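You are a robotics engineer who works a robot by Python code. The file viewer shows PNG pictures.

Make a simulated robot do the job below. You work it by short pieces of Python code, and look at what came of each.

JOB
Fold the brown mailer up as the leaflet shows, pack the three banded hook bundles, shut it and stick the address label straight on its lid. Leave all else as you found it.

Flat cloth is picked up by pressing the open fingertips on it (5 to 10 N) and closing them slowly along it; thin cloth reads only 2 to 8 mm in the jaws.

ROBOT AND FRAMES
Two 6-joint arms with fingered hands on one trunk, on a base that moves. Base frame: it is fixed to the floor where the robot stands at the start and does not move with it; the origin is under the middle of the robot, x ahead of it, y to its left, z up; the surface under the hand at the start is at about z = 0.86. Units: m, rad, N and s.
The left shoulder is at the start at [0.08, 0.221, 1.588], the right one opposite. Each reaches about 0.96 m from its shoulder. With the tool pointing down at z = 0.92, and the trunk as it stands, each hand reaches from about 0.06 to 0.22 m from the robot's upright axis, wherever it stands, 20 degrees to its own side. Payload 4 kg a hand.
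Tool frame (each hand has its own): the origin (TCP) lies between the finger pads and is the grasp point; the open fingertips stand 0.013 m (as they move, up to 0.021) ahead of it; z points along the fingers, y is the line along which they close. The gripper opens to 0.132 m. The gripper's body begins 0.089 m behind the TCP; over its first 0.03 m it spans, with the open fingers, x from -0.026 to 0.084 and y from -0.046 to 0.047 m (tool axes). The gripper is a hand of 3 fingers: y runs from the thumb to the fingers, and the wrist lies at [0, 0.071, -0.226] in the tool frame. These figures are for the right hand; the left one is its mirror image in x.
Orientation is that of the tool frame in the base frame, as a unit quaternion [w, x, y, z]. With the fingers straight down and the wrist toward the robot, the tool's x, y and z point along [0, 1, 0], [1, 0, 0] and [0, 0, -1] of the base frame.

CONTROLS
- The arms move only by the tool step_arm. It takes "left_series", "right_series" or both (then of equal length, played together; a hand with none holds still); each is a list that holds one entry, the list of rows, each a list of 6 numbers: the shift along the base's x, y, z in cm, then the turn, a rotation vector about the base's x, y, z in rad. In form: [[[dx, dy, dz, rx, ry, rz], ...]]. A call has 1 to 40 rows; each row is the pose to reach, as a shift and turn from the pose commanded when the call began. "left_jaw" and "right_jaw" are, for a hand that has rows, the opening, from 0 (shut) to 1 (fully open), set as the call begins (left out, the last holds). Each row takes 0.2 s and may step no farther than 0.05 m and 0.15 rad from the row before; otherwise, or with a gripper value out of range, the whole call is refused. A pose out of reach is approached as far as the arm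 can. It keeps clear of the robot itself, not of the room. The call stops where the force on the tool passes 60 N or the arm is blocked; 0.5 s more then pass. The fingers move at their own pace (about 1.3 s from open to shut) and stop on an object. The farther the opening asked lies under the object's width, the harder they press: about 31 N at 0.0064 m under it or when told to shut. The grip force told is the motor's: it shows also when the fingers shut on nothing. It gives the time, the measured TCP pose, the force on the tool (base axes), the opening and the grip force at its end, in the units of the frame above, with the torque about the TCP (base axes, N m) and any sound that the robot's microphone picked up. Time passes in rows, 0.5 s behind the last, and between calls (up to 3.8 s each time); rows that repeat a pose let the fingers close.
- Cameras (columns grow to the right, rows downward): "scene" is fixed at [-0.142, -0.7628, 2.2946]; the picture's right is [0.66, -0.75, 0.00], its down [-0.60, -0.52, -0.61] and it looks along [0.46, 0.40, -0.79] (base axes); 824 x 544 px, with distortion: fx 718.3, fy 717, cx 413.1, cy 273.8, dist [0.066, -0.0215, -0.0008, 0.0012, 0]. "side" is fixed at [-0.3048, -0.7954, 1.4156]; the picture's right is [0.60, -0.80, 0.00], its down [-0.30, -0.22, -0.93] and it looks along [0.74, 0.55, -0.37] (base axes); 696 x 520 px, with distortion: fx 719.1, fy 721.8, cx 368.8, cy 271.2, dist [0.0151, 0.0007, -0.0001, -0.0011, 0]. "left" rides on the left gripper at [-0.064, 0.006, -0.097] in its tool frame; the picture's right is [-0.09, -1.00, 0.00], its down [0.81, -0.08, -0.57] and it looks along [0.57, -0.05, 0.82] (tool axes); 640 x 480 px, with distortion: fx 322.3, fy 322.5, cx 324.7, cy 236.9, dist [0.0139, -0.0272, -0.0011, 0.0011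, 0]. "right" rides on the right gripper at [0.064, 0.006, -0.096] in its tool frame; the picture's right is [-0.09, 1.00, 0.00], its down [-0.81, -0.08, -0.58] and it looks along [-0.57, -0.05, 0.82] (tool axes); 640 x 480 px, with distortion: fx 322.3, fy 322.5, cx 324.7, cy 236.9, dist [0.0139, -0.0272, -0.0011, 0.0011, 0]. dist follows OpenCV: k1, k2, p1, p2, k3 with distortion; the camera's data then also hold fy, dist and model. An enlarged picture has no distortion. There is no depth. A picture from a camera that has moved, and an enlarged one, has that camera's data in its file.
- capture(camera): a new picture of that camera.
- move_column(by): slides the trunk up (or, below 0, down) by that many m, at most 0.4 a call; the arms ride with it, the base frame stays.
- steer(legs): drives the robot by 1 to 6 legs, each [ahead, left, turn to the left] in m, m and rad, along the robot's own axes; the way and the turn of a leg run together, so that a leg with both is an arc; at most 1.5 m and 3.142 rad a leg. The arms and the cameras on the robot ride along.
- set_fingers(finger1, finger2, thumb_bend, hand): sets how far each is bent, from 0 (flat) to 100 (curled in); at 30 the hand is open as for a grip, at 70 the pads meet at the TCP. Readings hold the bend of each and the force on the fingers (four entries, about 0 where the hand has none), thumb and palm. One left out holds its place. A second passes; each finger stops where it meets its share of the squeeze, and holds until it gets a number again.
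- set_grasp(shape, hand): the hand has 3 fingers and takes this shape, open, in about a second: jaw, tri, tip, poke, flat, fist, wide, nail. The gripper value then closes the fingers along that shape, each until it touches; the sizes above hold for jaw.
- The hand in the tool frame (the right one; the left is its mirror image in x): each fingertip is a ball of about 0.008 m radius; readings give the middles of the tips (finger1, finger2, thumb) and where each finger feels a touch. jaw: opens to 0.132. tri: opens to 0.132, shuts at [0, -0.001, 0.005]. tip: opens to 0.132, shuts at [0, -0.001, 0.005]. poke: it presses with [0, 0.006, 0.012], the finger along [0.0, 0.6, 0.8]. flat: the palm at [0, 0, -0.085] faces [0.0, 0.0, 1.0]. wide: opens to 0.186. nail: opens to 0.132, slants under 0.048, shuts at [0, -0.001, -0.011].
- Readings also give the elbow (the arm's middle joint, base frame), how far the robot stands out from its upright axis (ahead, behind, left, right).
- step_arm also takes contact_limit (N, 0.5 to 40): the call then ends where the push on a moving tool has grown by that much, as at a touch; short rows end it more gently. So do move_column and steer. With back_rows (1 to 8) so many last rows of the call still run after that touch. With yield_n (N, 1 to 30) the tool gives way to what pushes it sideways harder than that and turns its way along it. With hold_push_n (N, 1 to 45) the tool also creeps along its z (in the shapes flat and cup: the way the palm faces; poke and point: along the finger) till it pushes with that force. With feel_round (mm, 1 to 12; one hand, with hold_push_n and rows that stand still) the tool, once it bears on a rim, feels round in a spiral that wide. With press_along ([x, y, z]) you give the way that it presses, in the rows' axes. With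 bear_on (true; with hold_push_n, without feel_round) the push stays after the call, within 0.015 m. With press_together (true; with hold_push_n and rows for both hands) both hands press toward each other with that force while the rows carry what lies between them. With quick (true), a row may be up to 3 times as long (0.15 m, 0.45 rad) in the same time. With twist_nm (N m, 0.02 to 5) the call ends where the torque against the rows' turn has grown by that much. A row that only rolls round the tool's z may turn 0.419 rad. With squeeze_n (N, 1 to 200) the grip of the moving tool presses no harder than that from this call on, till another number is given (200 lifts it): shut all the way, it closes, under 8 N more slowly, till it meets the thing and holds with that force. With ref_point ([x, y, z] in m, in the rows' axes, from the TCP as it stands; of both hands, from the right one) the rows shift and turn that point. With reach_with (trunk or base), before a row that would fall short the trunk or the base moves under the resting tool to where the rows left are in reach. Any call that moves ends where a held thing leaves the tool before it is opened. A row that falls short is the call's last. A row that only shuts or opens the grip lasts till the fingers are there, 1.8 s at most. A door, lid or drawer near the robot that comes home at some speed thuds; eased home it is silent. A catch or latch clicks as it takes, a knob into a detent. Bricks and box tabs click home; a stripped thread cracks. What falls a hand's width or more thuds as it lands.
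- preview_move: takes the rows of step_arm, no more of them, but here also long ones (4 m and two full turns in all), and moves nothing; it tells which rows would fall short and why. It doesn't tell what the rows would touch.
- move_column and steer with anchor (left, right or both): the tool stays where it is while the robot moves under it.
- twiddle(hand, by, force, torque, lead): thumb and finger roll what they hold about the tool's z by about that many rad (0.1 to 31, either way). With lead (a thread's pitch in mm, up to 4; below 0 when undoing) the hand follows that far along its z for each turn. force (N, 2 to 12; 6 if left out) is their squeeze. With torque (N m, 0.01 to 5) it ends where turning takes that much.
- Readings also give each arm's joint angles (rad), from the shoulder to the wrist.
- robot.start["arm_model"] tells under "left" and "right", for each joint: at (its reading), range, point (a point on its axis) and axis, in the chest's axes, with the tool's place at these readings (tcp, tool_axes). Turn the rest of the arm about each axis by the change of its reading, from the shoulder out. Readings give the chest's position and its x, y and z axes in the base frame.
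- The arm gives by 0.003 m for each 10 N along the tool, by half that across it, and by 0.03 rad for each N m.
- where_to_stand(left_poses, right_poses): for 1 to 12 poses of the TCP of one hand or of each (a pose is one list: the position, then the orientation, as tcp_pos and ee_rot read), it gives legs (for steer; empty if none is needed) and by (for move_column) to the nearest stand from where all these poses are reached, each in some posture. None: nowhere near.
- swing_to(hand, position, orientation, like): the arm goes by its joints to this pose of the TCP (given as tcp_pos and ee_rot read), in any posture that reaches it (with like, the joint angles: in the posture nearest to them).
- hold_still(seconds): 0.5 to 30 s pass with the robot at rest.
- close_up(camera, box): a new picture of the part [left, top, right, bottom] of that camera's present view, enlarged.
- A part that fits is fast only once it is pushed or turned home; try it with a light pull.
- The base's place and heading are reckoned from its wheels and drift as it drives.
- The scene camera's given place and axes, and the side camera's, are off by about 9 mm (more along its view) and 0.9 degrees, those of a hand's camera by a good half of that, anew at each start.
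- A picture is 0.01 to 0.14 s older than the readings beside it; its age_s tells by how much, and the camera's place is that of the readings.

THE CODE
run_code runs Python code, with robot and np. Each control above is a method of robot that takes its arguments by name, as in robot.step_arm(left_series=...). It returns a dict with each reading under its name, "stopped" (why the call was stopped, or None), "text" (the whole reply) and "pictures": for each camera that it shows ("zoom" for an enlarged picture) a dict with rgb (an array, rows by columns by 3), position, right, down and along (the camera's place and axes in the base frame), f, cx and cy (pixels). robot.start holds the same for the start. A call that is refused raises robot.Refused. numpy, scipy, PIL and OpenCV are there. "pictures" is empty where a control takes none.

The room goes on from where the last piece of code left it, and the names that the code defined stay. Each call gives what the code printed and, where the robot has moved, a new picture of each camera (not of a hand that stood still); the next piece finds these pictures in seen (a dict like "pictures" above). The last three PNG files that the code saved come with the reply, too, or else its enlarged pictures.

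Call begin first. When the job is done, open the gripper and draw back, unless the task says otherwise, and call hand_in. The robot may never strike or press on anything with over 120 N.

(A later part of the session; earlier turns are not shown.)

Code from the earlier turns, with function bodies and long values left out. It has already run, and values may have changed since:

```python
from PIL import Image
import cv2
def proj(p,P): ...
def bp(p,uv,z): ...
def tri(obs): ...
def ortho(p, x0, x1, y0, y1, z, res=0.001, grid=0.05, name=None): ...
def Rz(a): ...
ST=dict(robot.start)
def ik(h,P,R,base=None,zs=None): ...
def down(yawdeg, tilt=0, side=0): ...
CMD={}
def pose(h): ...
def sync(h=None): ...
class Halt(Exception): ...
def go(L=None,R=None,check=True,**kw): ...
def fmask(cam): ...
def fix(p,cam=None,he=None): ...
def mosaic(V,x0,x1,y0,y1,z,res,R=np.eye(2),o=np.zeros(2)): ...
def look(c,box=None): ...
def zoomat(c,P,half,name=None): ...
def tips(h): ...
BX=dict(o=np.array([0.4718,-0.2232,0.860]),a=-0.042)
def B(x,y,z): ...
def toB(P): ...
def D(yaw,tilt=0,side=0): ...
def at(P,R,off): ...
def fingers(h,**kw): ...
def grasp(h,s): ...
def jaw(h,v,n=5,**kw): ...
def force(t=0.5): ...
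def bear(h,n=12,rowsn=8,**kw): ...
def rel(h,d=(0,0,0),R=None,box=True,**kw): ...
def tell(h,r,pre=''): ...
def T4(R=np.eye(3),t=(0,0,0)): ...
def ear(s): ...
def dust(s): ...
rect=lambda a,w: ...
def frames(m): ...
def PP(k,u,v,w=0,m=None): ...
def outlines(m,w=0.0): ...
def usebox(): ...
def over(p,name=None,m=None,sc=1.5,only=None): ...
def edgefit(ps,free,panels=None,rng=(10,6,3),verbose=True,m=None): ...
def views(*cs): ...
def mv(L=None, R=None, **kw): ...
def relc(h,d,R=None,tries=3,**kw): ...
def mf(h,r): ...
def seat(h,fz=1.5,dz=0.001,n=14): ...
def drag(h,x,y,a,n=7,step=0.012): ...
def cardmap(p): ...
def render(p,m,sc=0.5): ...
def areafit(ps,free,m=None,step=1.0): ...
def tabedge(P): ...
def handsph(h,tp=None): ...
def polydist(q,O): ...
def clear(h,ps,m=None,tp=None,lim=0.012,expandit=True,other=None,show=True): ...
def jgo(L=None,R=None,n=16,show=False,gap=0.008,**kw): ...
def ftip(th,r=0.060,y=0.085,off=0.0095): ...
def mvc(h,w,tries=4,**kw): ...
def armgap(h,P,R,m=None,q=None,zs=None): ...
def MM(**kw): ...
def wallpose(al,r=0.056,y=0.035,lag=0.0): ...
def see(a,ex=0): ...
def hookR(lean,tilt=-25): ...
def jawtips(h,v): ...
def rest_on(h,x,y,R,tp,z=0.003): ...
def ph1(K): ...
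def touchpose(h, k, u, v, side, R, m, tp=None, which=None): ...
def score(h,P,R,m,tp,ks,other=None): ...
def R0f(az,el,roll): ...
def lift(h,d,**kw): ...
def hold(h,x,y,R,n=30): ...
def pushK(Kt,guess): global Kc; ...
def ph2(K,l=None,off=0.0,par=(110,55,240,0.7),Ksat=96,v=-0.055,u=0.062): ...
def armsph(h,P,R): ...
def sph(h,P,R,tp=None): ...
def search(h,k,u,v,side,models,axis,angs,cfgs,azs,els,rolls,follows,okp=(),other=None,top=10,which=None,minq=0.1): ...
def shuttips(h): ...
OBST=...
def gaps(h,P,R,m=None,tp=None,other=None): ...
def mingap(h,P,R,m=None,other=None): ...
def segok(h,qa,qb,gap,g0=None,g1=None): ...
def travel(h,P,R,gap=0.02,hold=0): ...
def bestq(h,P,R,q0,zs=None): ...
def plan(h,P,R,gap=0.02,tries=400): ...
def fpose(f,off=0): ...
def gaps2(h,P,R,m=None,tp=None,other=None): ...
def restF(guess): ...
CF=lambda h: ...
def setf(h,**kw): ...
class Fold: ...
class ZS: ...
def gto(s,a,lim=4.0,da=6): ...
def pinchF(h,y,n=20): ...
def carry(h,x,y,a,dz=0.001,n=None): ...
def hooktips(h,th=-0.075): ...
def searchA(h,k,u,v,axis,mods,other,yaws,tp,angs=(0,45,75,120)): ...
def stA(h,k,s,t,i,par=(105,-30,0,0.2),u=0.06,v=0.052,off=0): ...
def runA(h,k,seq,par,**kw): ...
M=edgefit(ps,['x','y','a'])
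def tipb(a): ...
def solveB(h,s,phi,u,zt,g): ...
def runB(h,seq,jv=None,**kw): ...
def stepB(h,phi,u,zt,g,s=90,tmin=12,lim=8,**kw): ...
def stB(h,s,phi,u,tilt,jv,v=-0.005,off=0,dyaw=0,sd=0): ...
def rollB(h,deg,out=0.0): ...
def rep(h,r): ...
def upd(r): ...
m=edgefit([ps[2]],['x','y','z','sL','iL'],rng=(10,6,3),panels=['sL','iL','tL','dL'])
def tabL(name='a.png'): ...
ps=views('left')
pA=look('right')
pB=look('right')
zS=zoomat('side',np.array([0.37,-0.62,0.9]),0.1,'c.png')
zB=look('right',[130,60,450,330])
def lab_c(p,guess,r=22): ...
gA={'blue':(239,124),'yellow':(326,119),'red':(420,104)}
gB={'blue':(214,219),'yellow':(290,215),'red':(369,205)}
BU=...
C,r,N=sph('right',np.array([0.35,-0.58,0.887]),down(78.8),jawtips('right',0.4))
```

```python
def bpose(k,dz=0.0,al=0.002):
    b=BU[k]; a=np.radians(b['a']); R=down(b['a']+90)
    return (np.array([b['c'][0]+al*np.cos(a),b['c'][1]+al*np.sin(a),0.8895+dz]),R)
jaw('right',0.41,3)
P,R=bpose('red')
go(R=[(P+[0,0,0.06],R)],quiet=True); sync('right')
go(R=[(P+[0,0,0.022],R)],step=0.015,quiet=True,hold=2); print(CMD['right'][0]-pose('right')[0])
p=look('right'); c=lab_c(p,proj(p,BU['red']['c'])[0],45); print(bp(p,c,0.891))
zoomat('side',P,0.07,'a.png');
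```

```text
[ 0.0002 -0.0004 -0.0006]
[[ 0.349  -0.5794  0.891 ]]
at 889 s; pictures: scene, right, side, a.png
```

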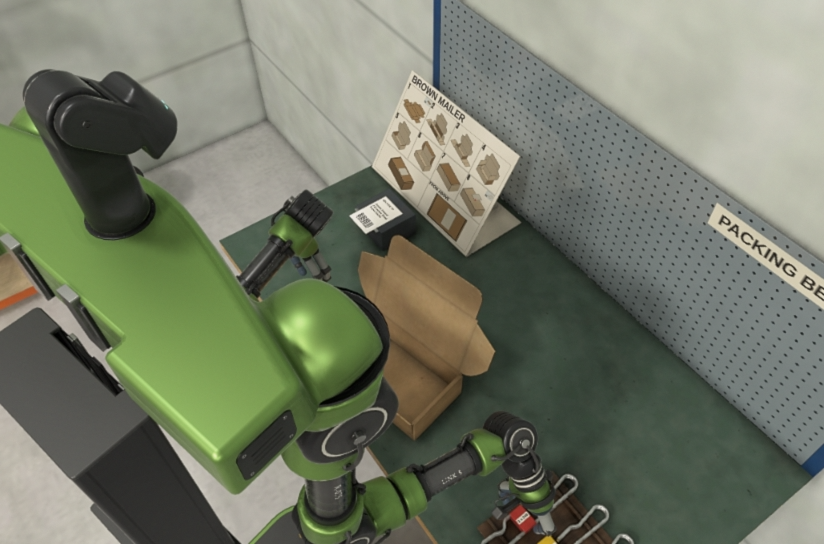

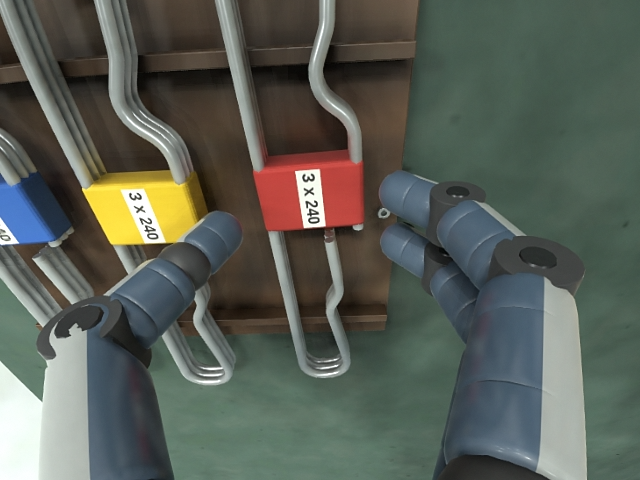

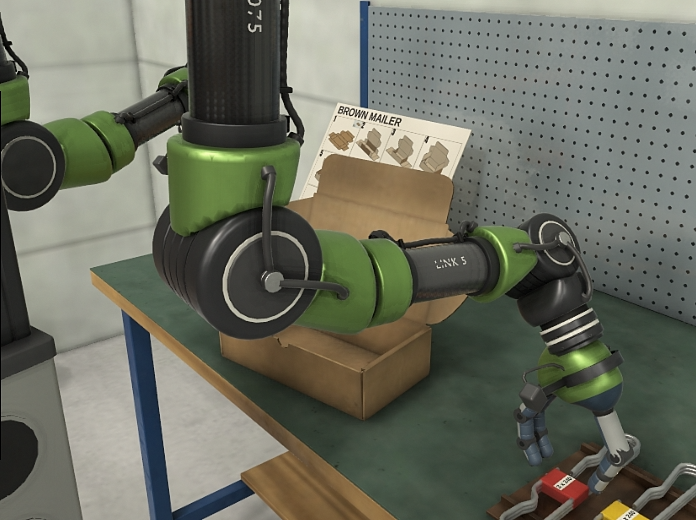

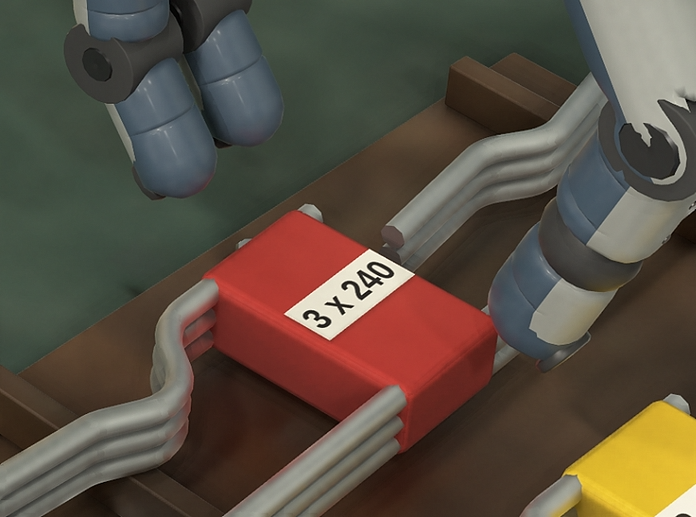

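```python
print(tri([(p,c),(pB,lab_c(pB,gB['red'],17))]),tri([(p,c),(pA,lab_c(pA,gA['red']))]))
P,R=bpose('red',al=-0.0015)
r=go(R=[(P,R)],step=0.008,contact_limit=4,quiet=True); rep('right',r)
if not r['stopped']:
    r=jaw('right',0.0,6,squeeze_n=25); rep('right',r); print(ST['right_touch'])
    r=mvc('right',(P+[0,0,0.03],R),step=0.008,hold=3); rep('right',r)
zoomat('side',P,0.14,'a.png');
```

```text
(array([ 0.3495, -0.5797,  0.8921]), [0.0009542521784407302, 0.000954252178440904]) (array([ 0.3515, -0.5797,  0.8881]), [0.0009241960164925576, 0.0009241960164924643])
op 0.0538 F [-0.8 -0.1 -0.3] T [-0.01, 0.01, 0.03] [0.0, 0.1, 0.1, 0.0, 0.1, 0.1]  
op 0.0411 F [-0.2  0.  -0.1] T [0.02, 0.05, -0.03] [12.4, 12.7, 0.0, 0.1, 25.1, 0.0]  
[[0.0122, 0.0238, 0.005], [-0.0118, 0.0243, 0.0053], [0.0006, -0.0214, 0.0029]]
op 0.0411 F [ 0.  -0.1 -2.3] T [-0.01, 0.02, 0.01] [12.5, 12.7, 0.1, 0.1, 25.0, 0.0]
at 894 s; pictures: scene, right, side, a.png
```

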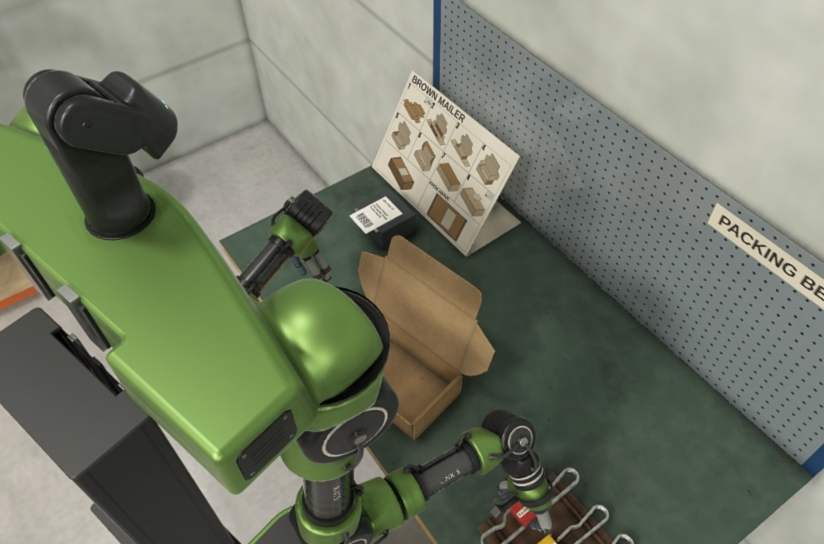

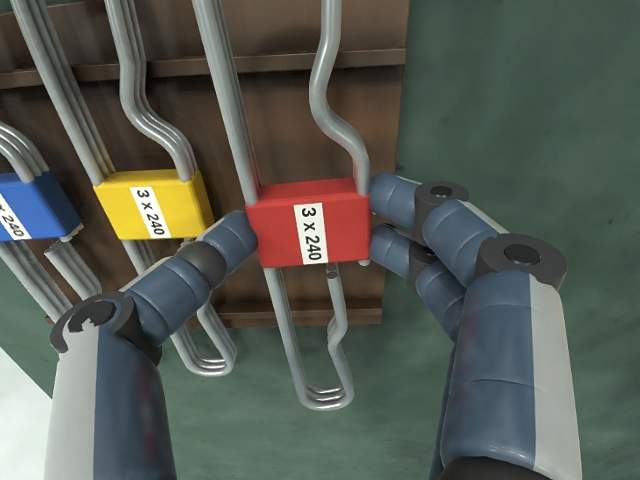

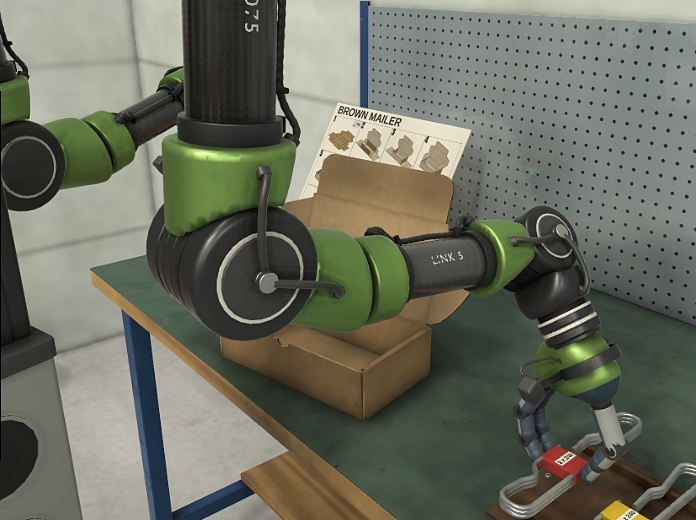

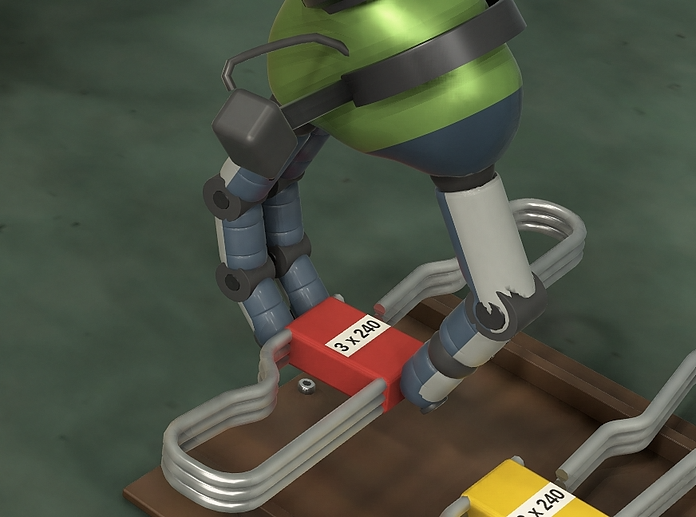

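```python
def carryB(P,R,x,y,zh=0.985):
    Rb=D(180); Pb=B(x,y,zh-0.86)
    w=[(np.array([P[0],P[1],zh]),R),(np.array([0.385,-0.57,zh]),Rb),(np.array([Pb[0]-0.005,-0.42,zh]),Rb),(Pb,Rb)]
    print(clear('right',w,lim=0.02))
    r=go(R=w,step=0.03,rstep=0.12,quiet=True,hold=2); rep('right',r)
    return Pb,Rb
Pb,Rb=carryB(P,R,0.004,-0.0185)
ps=views('side','right','left')
m=edgefit(ps[:2],['x','y','a'],rng=(6,4,3))
over(ps[0],'a.png',m); over(ps[1],'b.png',m)
```

```text
right gaps: clear
0.020477777777777824
right margin -0.12 jump 6.17 worst [ 0.47 -0.33  1.98 -0.01 -0.96 -3.12] end [-0.71 -0.04  1.72 -0.48 -1.17 -2.34]
Traceback (most recent call last):
  File "code149", line 7, in <module>
    Pb,Rb=carryB(P,R,0.004,-0.0185)
          ~~~~~~^^^^^^^^^^^^^^^^^^^
  File "code149", line 5, in carryB
    r=go(R=w,step=0.03,rstep=0.12,quiet=True,hold=2); rep('right',r)
  File "code9", line 9, in go
    if w is not None and not chk(h,w): raise Halt('ik')
                                       ^^^^^^^^^^^^^^^^
Halt: ik
at 894 s; pictures: none, as the robot has not moved
```

```python
def carryB(P,R,x,y,zh=0.985):
    Rb=D(180); Pb=B(x,y,zh-0.86)
    w=[(np.array([P[0],P[1],zh]),R),(np.array([0.36,-0.54,zh]),D(135)),(np.array([0.40,-0.40,zh]),D(165)),(Pb,Rb)]
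    print(clear('right',w,lim=0.02))
    r=go(R=w,step=0.03,rstep=0.12,quiet=True,hold=2); rep('right',r)
    return Pb,Rb
Pb,Rb=carryB(P,R,0.004,-0.0185)
ps=views('side','right','left')
m=edgefit(ps[:2],['x','y','a'],rng=(6,4,3))
over(ps[0],'a.png',m); over(ps[1],'b.png',m)
```

```text
right gaps: clear
0.020477777777777824
op 0.0411 F [-0.3  0.5 -2.4] T [-0.03, 0.0, 0.0] [12.1, 12.8, 0.0, 0.0, 24.9, 0.0]  
{'x': 0.4261, 'y': -0.167, 'a': -1.8} n [159, 106] med 0.56
at 900 s; pictures: scene, right, side, a.png, b.png
```

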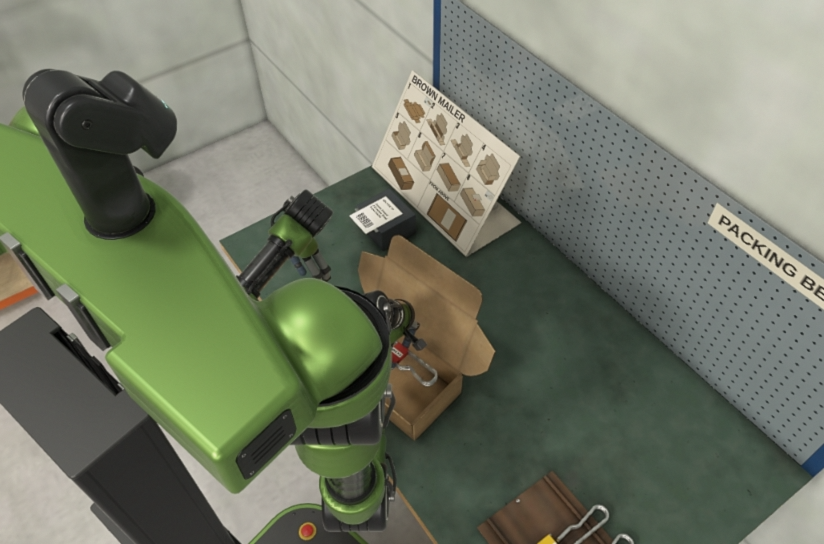

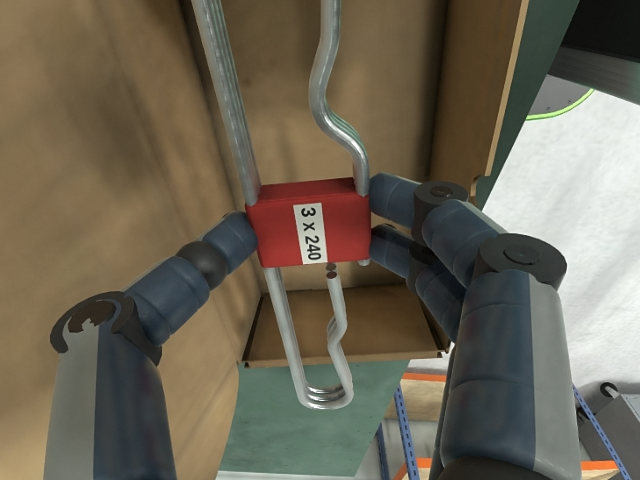

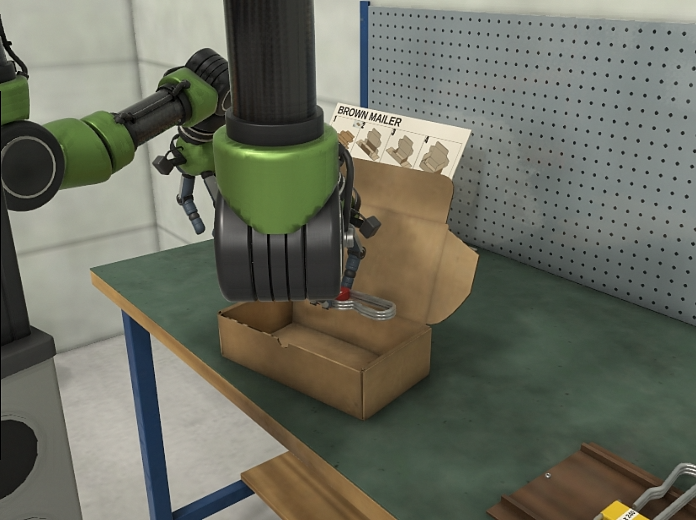

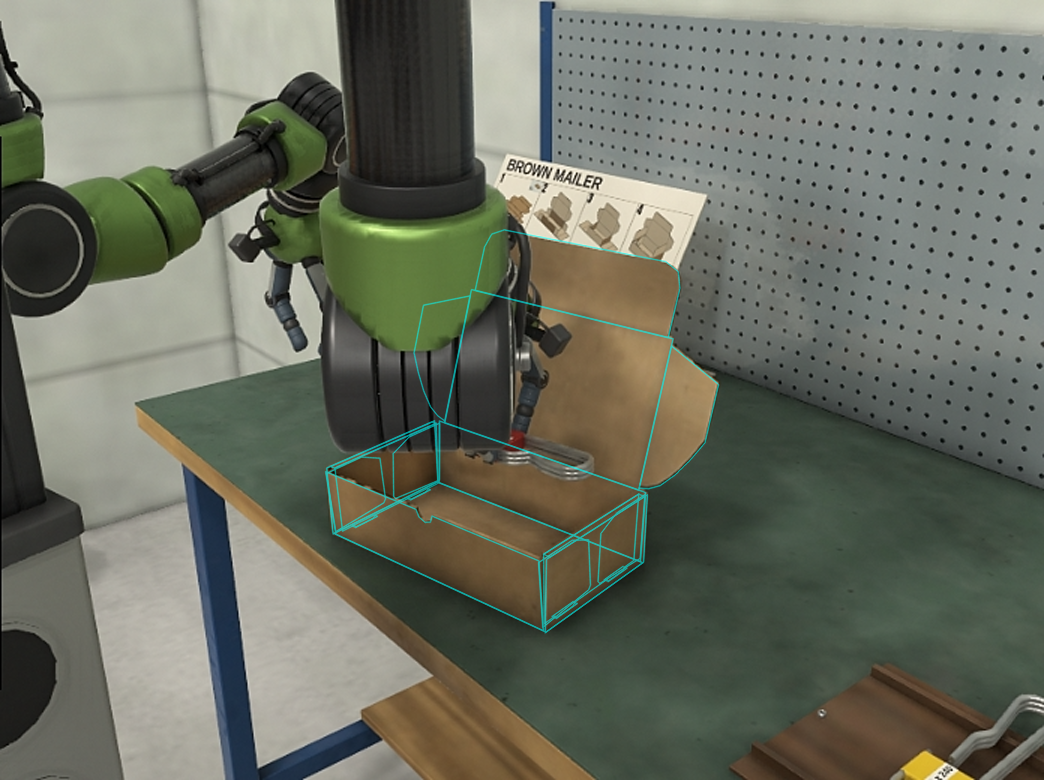

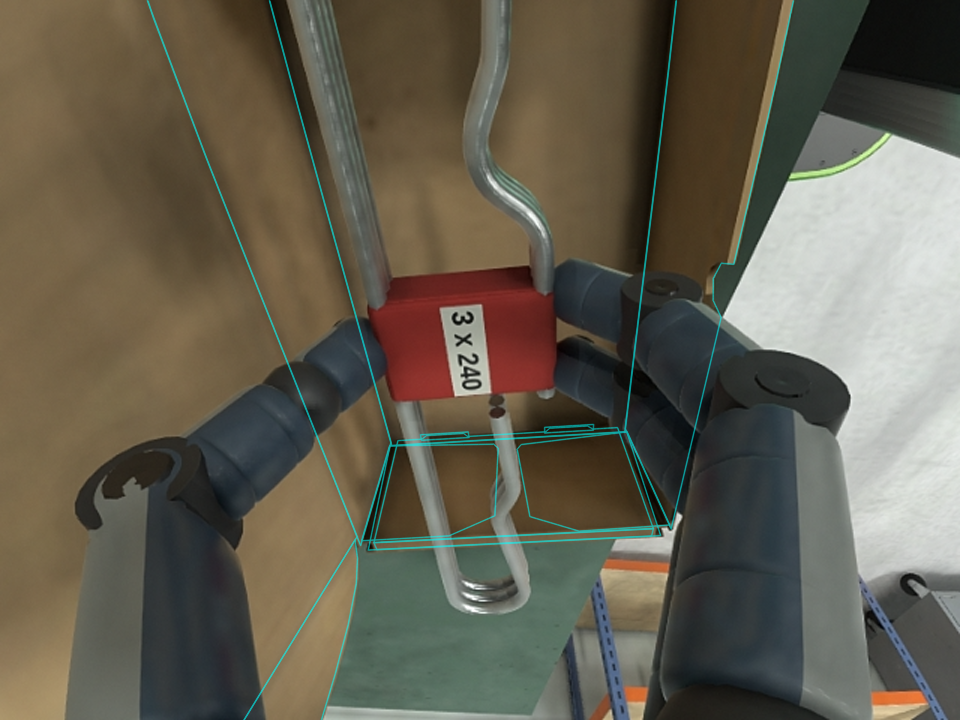

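```python
M.update(x=0.4265,y=-0.167,a=-1.7); usebox()
Pz=pose('right')[0]
print('far end',toB(bp(ps[1],(325,409.5),Pz[2]-0.001)[0]),' TCP',toB(Pz))
print('near end',toB(tri([(ps[0],(397,308)),(look('scene'),(437,379))])[0]))
Pb=B(0.004,-0.0185,0.125); Rb=D(180)
r=go(R=[(B(0.004,-0.0185,0.10),Rb)],step=0.015,quiet=True)
r=go(R=[(B(0.004,-0.0185,0.05),Rb)],step=0.01,contact_limit=1.8,quiet=True); rep('right',r); print(toB(pose('right')[0]))
```

```text
far end [0.0112 0.1208 0.1243]  TCP [ 0.0054 -0.0174  0.1253]
near end [ 0.0136 -0.1265  0.1293]
op 0.041 F [ 0.6 -0.3 -3.9] T [-0.07, 0.0, 0.02] [13.1, 12.2, 0.1, 0.0, 25.1, 0.0]  
[ 0.0048 -0.017   0.051 ]
at 903 s; pictures: scene, right, side
```

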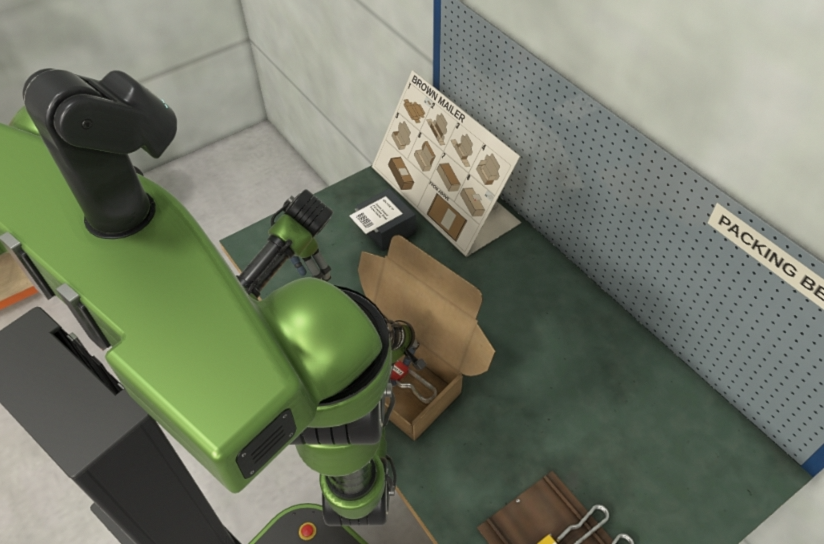

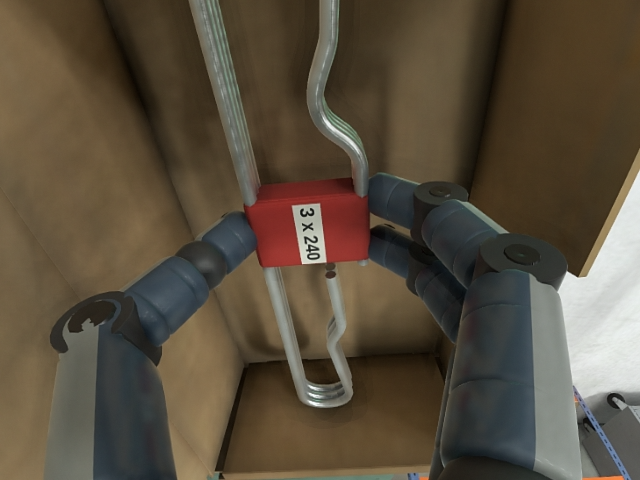

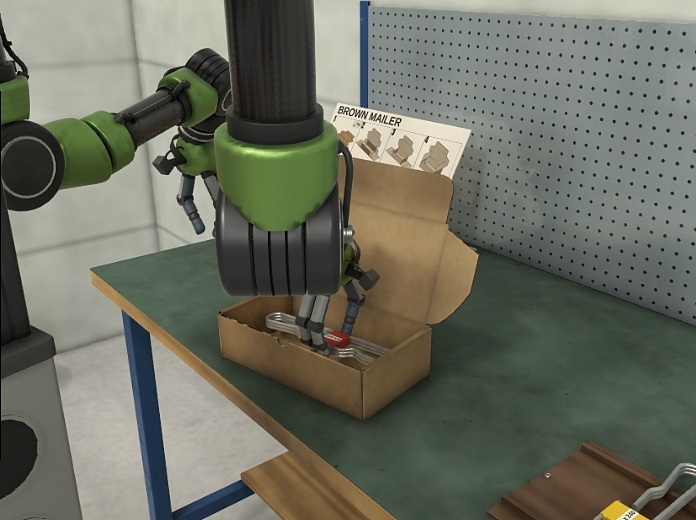

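```python
r=go(R=[(B(0.004,-0.0185,0.014),Rb)],step=0.004,contact_limit=2.5,quiet=True); rep('right',r); print(toB(pose('right')[0]))
print(force(0.6)['right'])
r=jaw('right',0.41,5); rep('right',r)
r=relc('right',[0,0,0.03],step=0.008,hold=1); rep('right',r)
zoomat('side',B(0,0,0.02),0.17,'a.png');
```

```text
op 0.041 F [ 0.1 -0.2 -1.9] T [0.02, 0.02, -0.01] [12.6, 13.3, 0.0, 0.1, 25.6, 0.0] stopped in row 9 (right hand): the force on the tool changed 
[ 0.0048 -0.0188  0.018 ]
[-0.12  0.12 -2.14]
op 0.0542 F [ 0.2 -0.  -0.3] T [0.01, -0.03, 0.0] [0.1, 0.0, 0.1, 0.0, 0.1, 0.0]  
op 0.0542 F [0.3 0.  0. ] T [0.01, 0.03, -0.01] [0.1, 0.0, 0.1, 0.0, 0.0, 0.0]
at 910 s; pictures: scene, right, side, a.png
```

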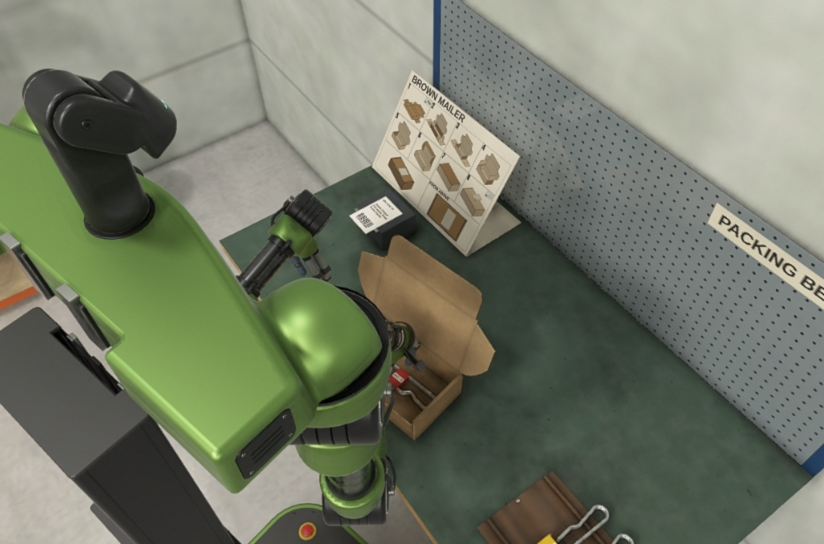

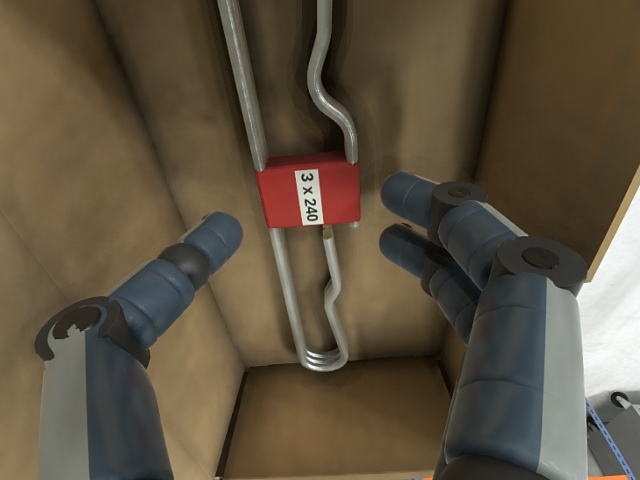

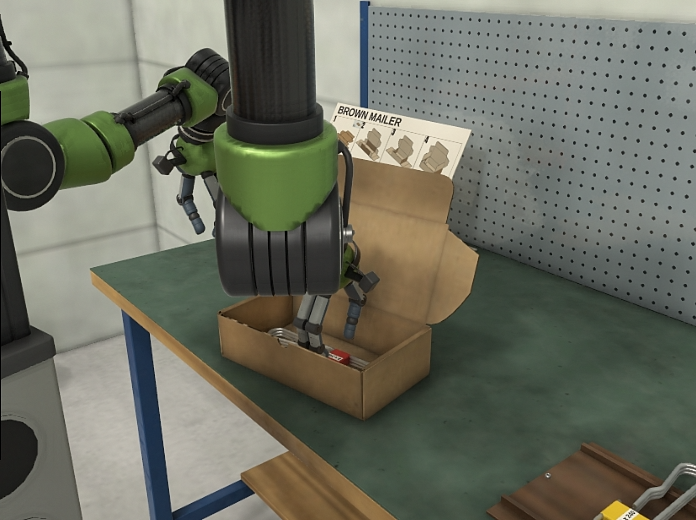

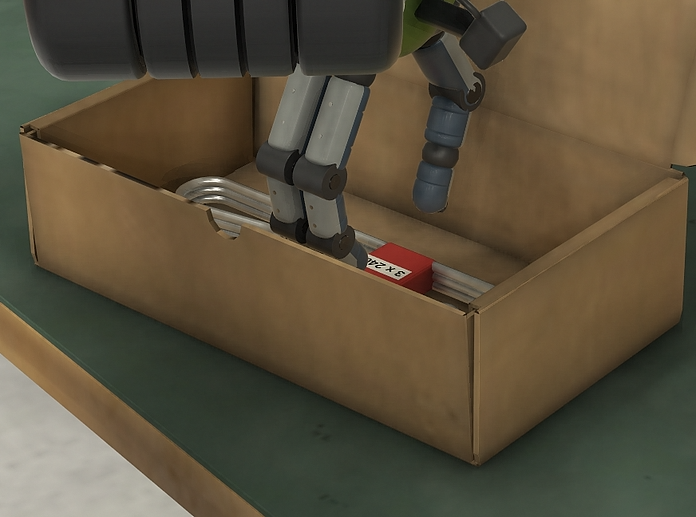

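```python
p=look('right'); c=lab_c(p,proj(p,B(0.005,-0.0175,0.021))[0],40); cb=toB(bp(p,c,0.8815)[0]); print('band',cb)
def pushback(cb,xto,z=0.0135):
    jaw('right',0.065,5,squeeze_n=200); tp=np.array(ST['right_fingertips']); R=D(115)
    mid=(tp[1]+tp[2])/2; print('line',(Rz(-BX['a'])@R@(tp[1]-tp[2])).round(4))
    x0=cb[0]-0.0225-0.008-0.006; x1=xto-0.0225-0.008
    w0=at(B(x0,cb[1]+0.001,0.045),R,mid); w1=at(B(x0,cb[1]+0.001,z),R,mid); w2=at(B(x1,cb[1]+0.001,z),R,mid)
    mid_w=(B(x0+0.02,cb[1],0.055),D(150))
    if clear('right',[mid_w,w0,w1,w2],lim=0.008)<-0.001: raise Halt('gap')
    go(R=[mid_w,w0],step=0.02,quiet=True); sync('right')
    r=go(R=[w1],step=0.008,contact_limit=3,quiet=True); rep('right',r)
    if r['stopped']: return r
    r=mvc('right',[w2],step=0.004,contact_limit=4.5,hold=1); rep('right',r); print(toB(tips('right')[1]),toB(tips('right')[2]))
    return r
r=pushback(cb,0.050)
```

```text
band [ 0.0052 -0.0191  0.0215]
line [ 0.0011  0.0277 -0.0011]
right gaps: base 2mm(f2_d@23/31), F 3mm(f1_p@23/31), table 5mm(f2_d@23/31)
op 0.0085 F [-0.3  0.1 -0.2] T [-0.01, 0.04, 0.0] [0.0, 0.0, 0.0, 0.0, 0.0, 0.1]  
op 0.0086 F [-1.   0.4 -0.5] T [-0.01, -0.01, -0.02] [0.0, 0.6, 0.0, 0.1, 0.5, 0.0]  
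[ 0.0213 -0.0063  0.0121] [ 0.0201 -0.034   0.0133]
at 921 s; pictures: scene, right, side
```

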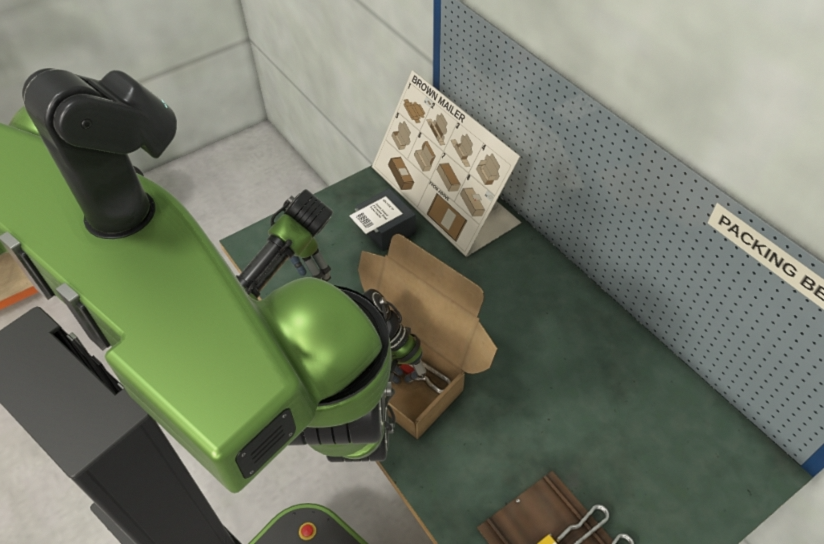

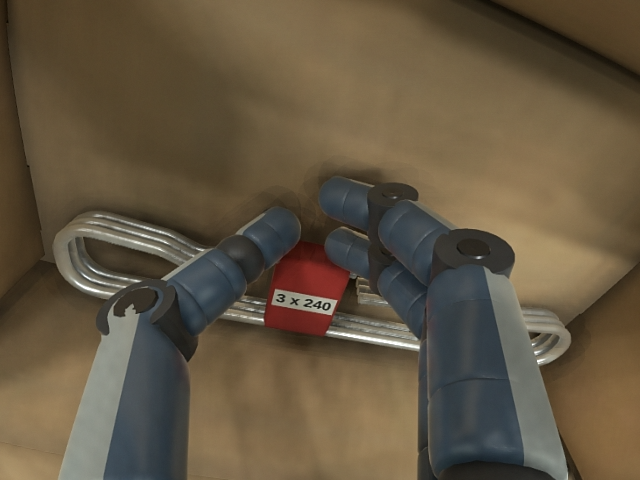

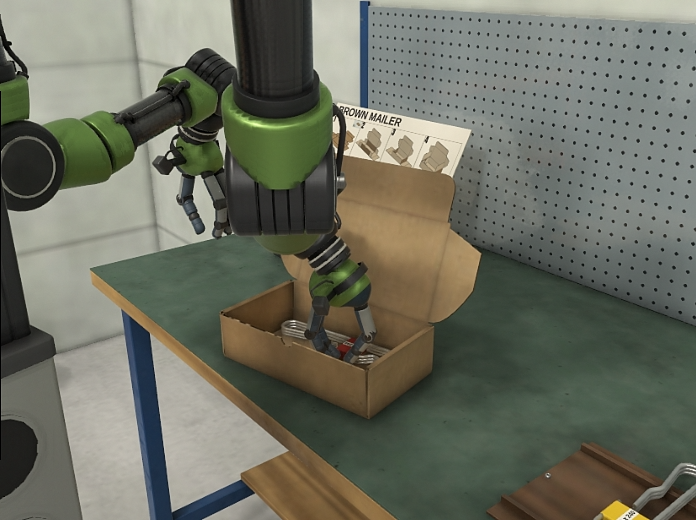

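```python
relc('right',[-0.008,0,0],step=0.004); relc('right',[-0.01,0,0.10],step=0.02); jaw('right',0.8,4)
ps=views('side','right','scene')
m=edgefit(ps,['x','y','a'],m=MM(x=0.433),rng=(8,4,3)); M.update({k:m[k] for k in 'xya'}); usebox()
def topview(p,z=0.019,name='a.png'):
    xs=np.arange(0.10,-0.10,-0.0004); ys=np.arange(0.16,-0.16,-0.0004); Y,X=np.meshgrid(ys,xs)
    Pw=BX['o']+np.c_[X.ravel(),Y.ravel(),np.full(X.size,z)]@Rz(BX['a']).T
    uv=proj(p,Pw).astype(np.float32); im=cv2.remap(np.asarray(p['rgb']).astype(np.uint8),uv[:,0].reshape(X.shape),uv[:,1].reshape(X.shape),cv2.INTER_CUBIC); im=np.ascontiguousarray(im)
    f=lambda x,y:(int((0.16-y)/0.0004),int((0.10-x)/0.0004))
    cv2.rectangle(im,f(0.0748,0.133),f(-0.0748,-0.133),(0,255,255),1); Image.fromarray(im).save(name)
topview(ps[1]); over(ps[0],'b.png')
```

```text
{'x': 0.4331, 'y': -0.1664, 'a': -0.7} n [202, 56, 142] med 0.53
at 925 s; pictures: scene, right, side, a.png, b.png
```

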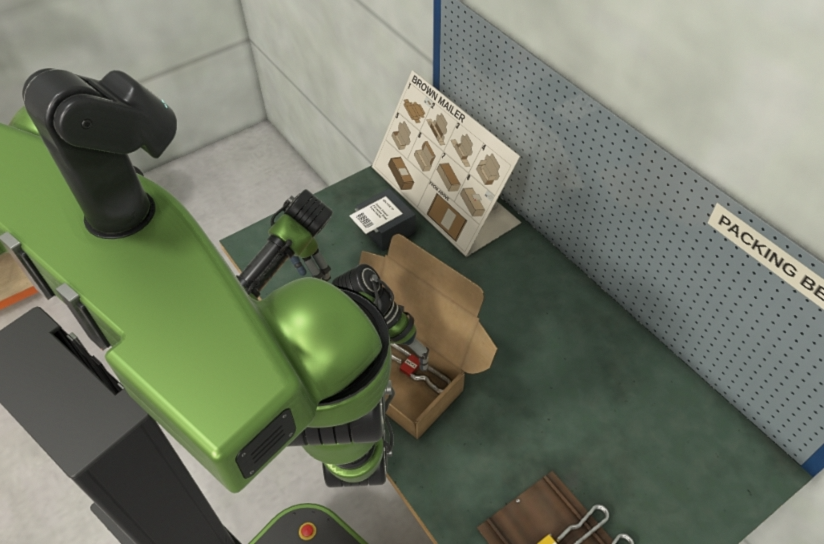

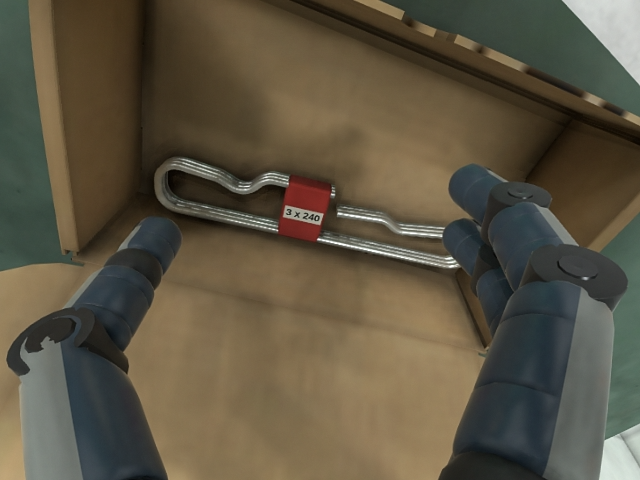

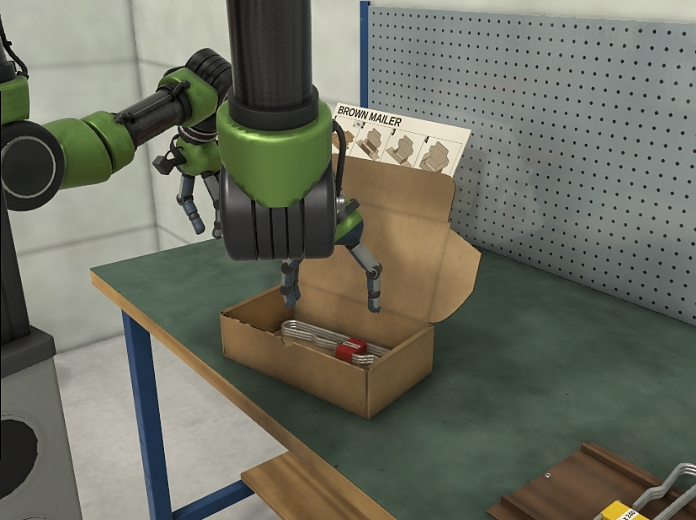

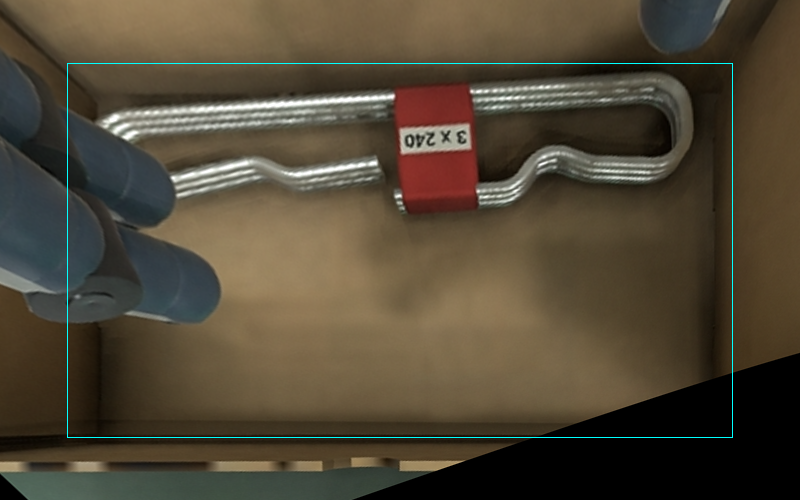

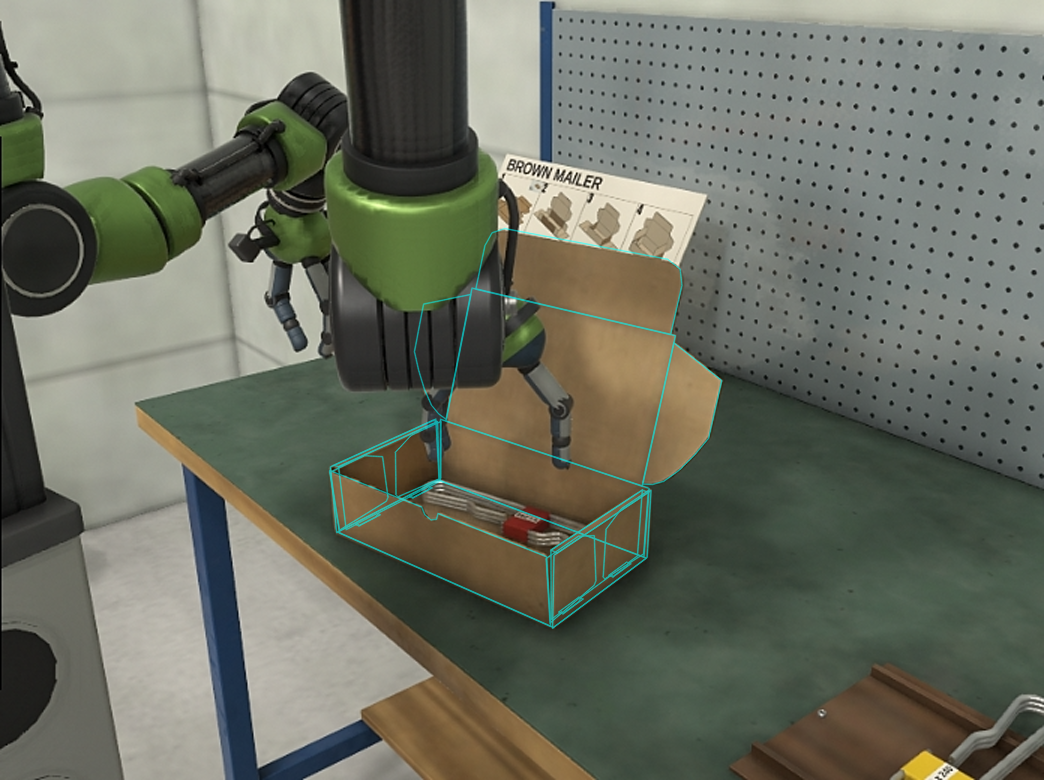

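```python
def holdend(h,n=14,x=0.0):
    S='L' if h=='left' else 'R'; sg=-1 if h=='left' else 1
    jaw(h,0.3,3,squeeze_n=200); tp=np.array(ST[h+'_fingertips']); R=D(sg*90,25)
    top=B(x,-sg*0.1385,0.078)
    P,_=at(top+[0,0,0.008],R,tp[:2].mean(0))
    print({k:(round(d*1e3),str(n_)) for k,(d,n_) in gaps(h,P,R).items() if d<0.012 or k=='hand'})
    travel(h,P+[0,0,0.015],R,gap=0.01)
    r=go(**{S:[(P-[0,0,0.006],R)]},step=0.004,contact_limit=4,quiet=True)
    r=upd(robot.step_arm(**{h+'_series':[[[0]*6]*6]},hold_push_n=n,bear_on=True,press_along=[0,0,-1])); sync(h); rep(h,r)
holdend('left')
r=pushback(np.array([0.042,-0.012]),0.056)
relc('right',[-0.008,0,0],step=0.004); relc('right',[-0.01,0,0.10],step=0.02); jaw('right',0.8,4)
ps=views('side','right','scene')
m=edgefit(ps,['x','y','a'],rng=(6,4,3)); M.update({k:m[k] for k in 'xya'}); usebox(); topview(ps[1])
```

```text
{'eFL': (11, 'f1_d'), 'sL': (2, 'f2_d'), 'tL': (0, 'f1_d'), 'iL': (1, 'f1_d'), 'hand': (46, 'arm')}
op 0.0403 F [-3.2  1.4 12.3] T [-0.49, -0.01, -0.13] [7.4, 7.9, 0.0, 0.0, 0.0, 0.0]  
line [-0.0002  0.0275 -0.0012]
right gaps: base 2mm(f2_d@25/29), table 5mm(f2_d@25/29)
op 0.0088 F [ 0.  -0.2  0.6] T [0.0, -0.04, -0.02] [0.0, 0.0, 0.1, 0.1, 0.3, 0.0]  
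op 0.0081 F [-3.5  0.3  1.6] T [0.0, -0.01, -0.04] [0.1, 0.0, 0.1, 0.1, 3.9, 0.0]  
[0.0243 0.0047 0.0127] [ 0.0243 -0.0224  0.0136]
{'x': 0.4369, 'y': -0.168, 'a': 1.6} n [196, 56, 162] med 0.94
at 947 s; pictures: scene, right, left, side, a.png
```

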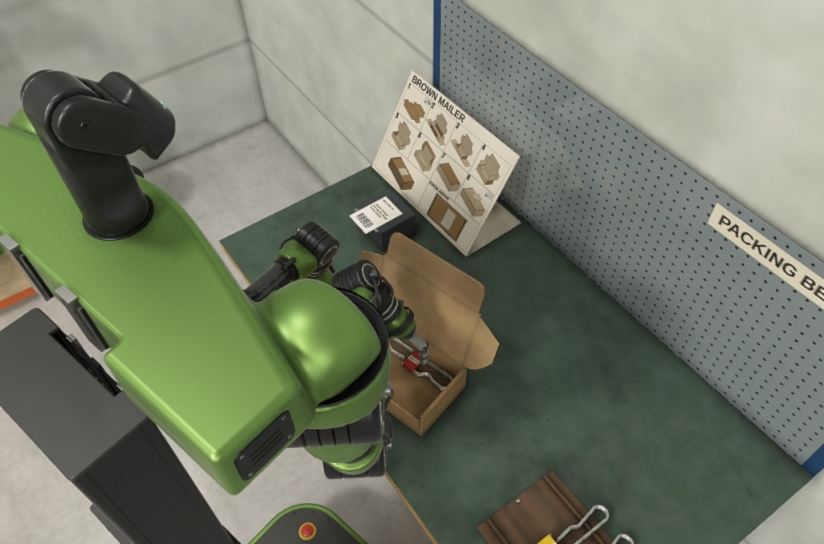

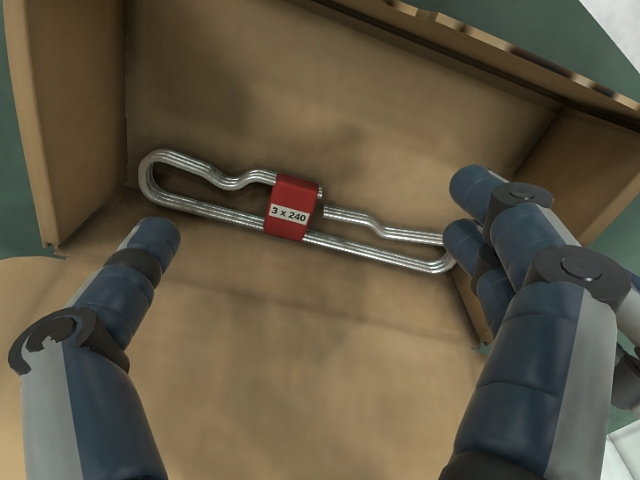

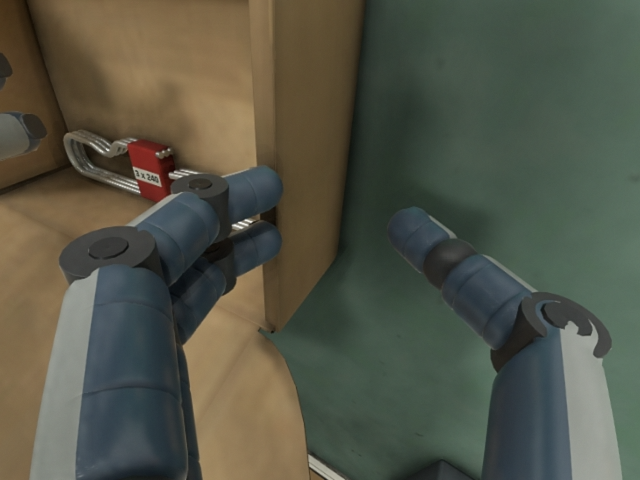

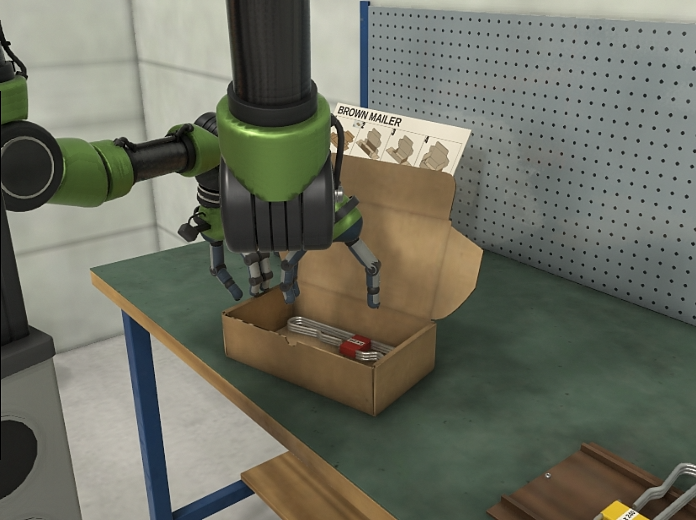

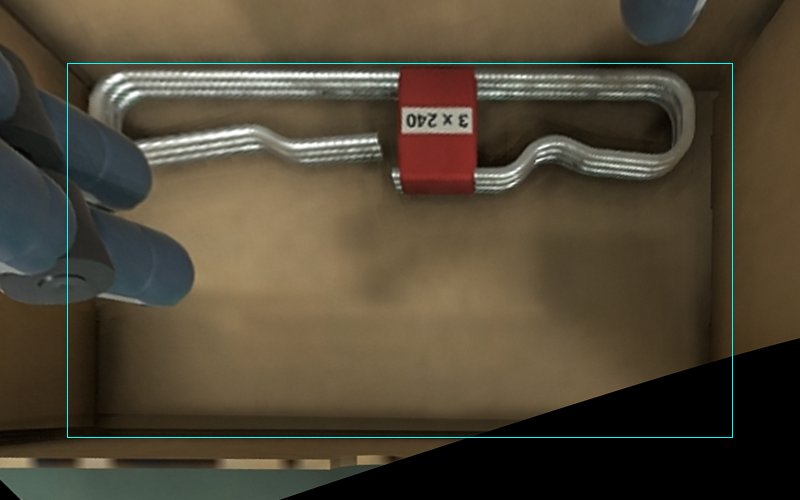

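```python
lift('left',[0,0.0,0.03],step=0.01); relc('left',[0,0.08,0.04],step=0.03)
jaw('right',0.39,3)
def over_band(k):
    P,R=bpose(k,al=-0.001)
    travel('right',P+[0,0,0.07],R,gap=0.015); sync('right')
    go(R=[(P+[0,0,0.022],R)],step=0.015,quiet=True,hold=2); print(CMD['right'][0]-pose('right')[0])
    p=look('right'); c=lab_c(p,proj(p,BU[k]['c'])[0],45); X=bp(p,c,0.891)[0]; print(X,X-BU[k]['c'])
    return X
X=over_band('yellow')
```

```text
[ 0.0015  0.0013 -0.0013]
[ 0.3372 -0.6521  0.891 ] [-0.0013  0.0013  0.    ]
at 960 s; pictures: scene, right, left, side
```

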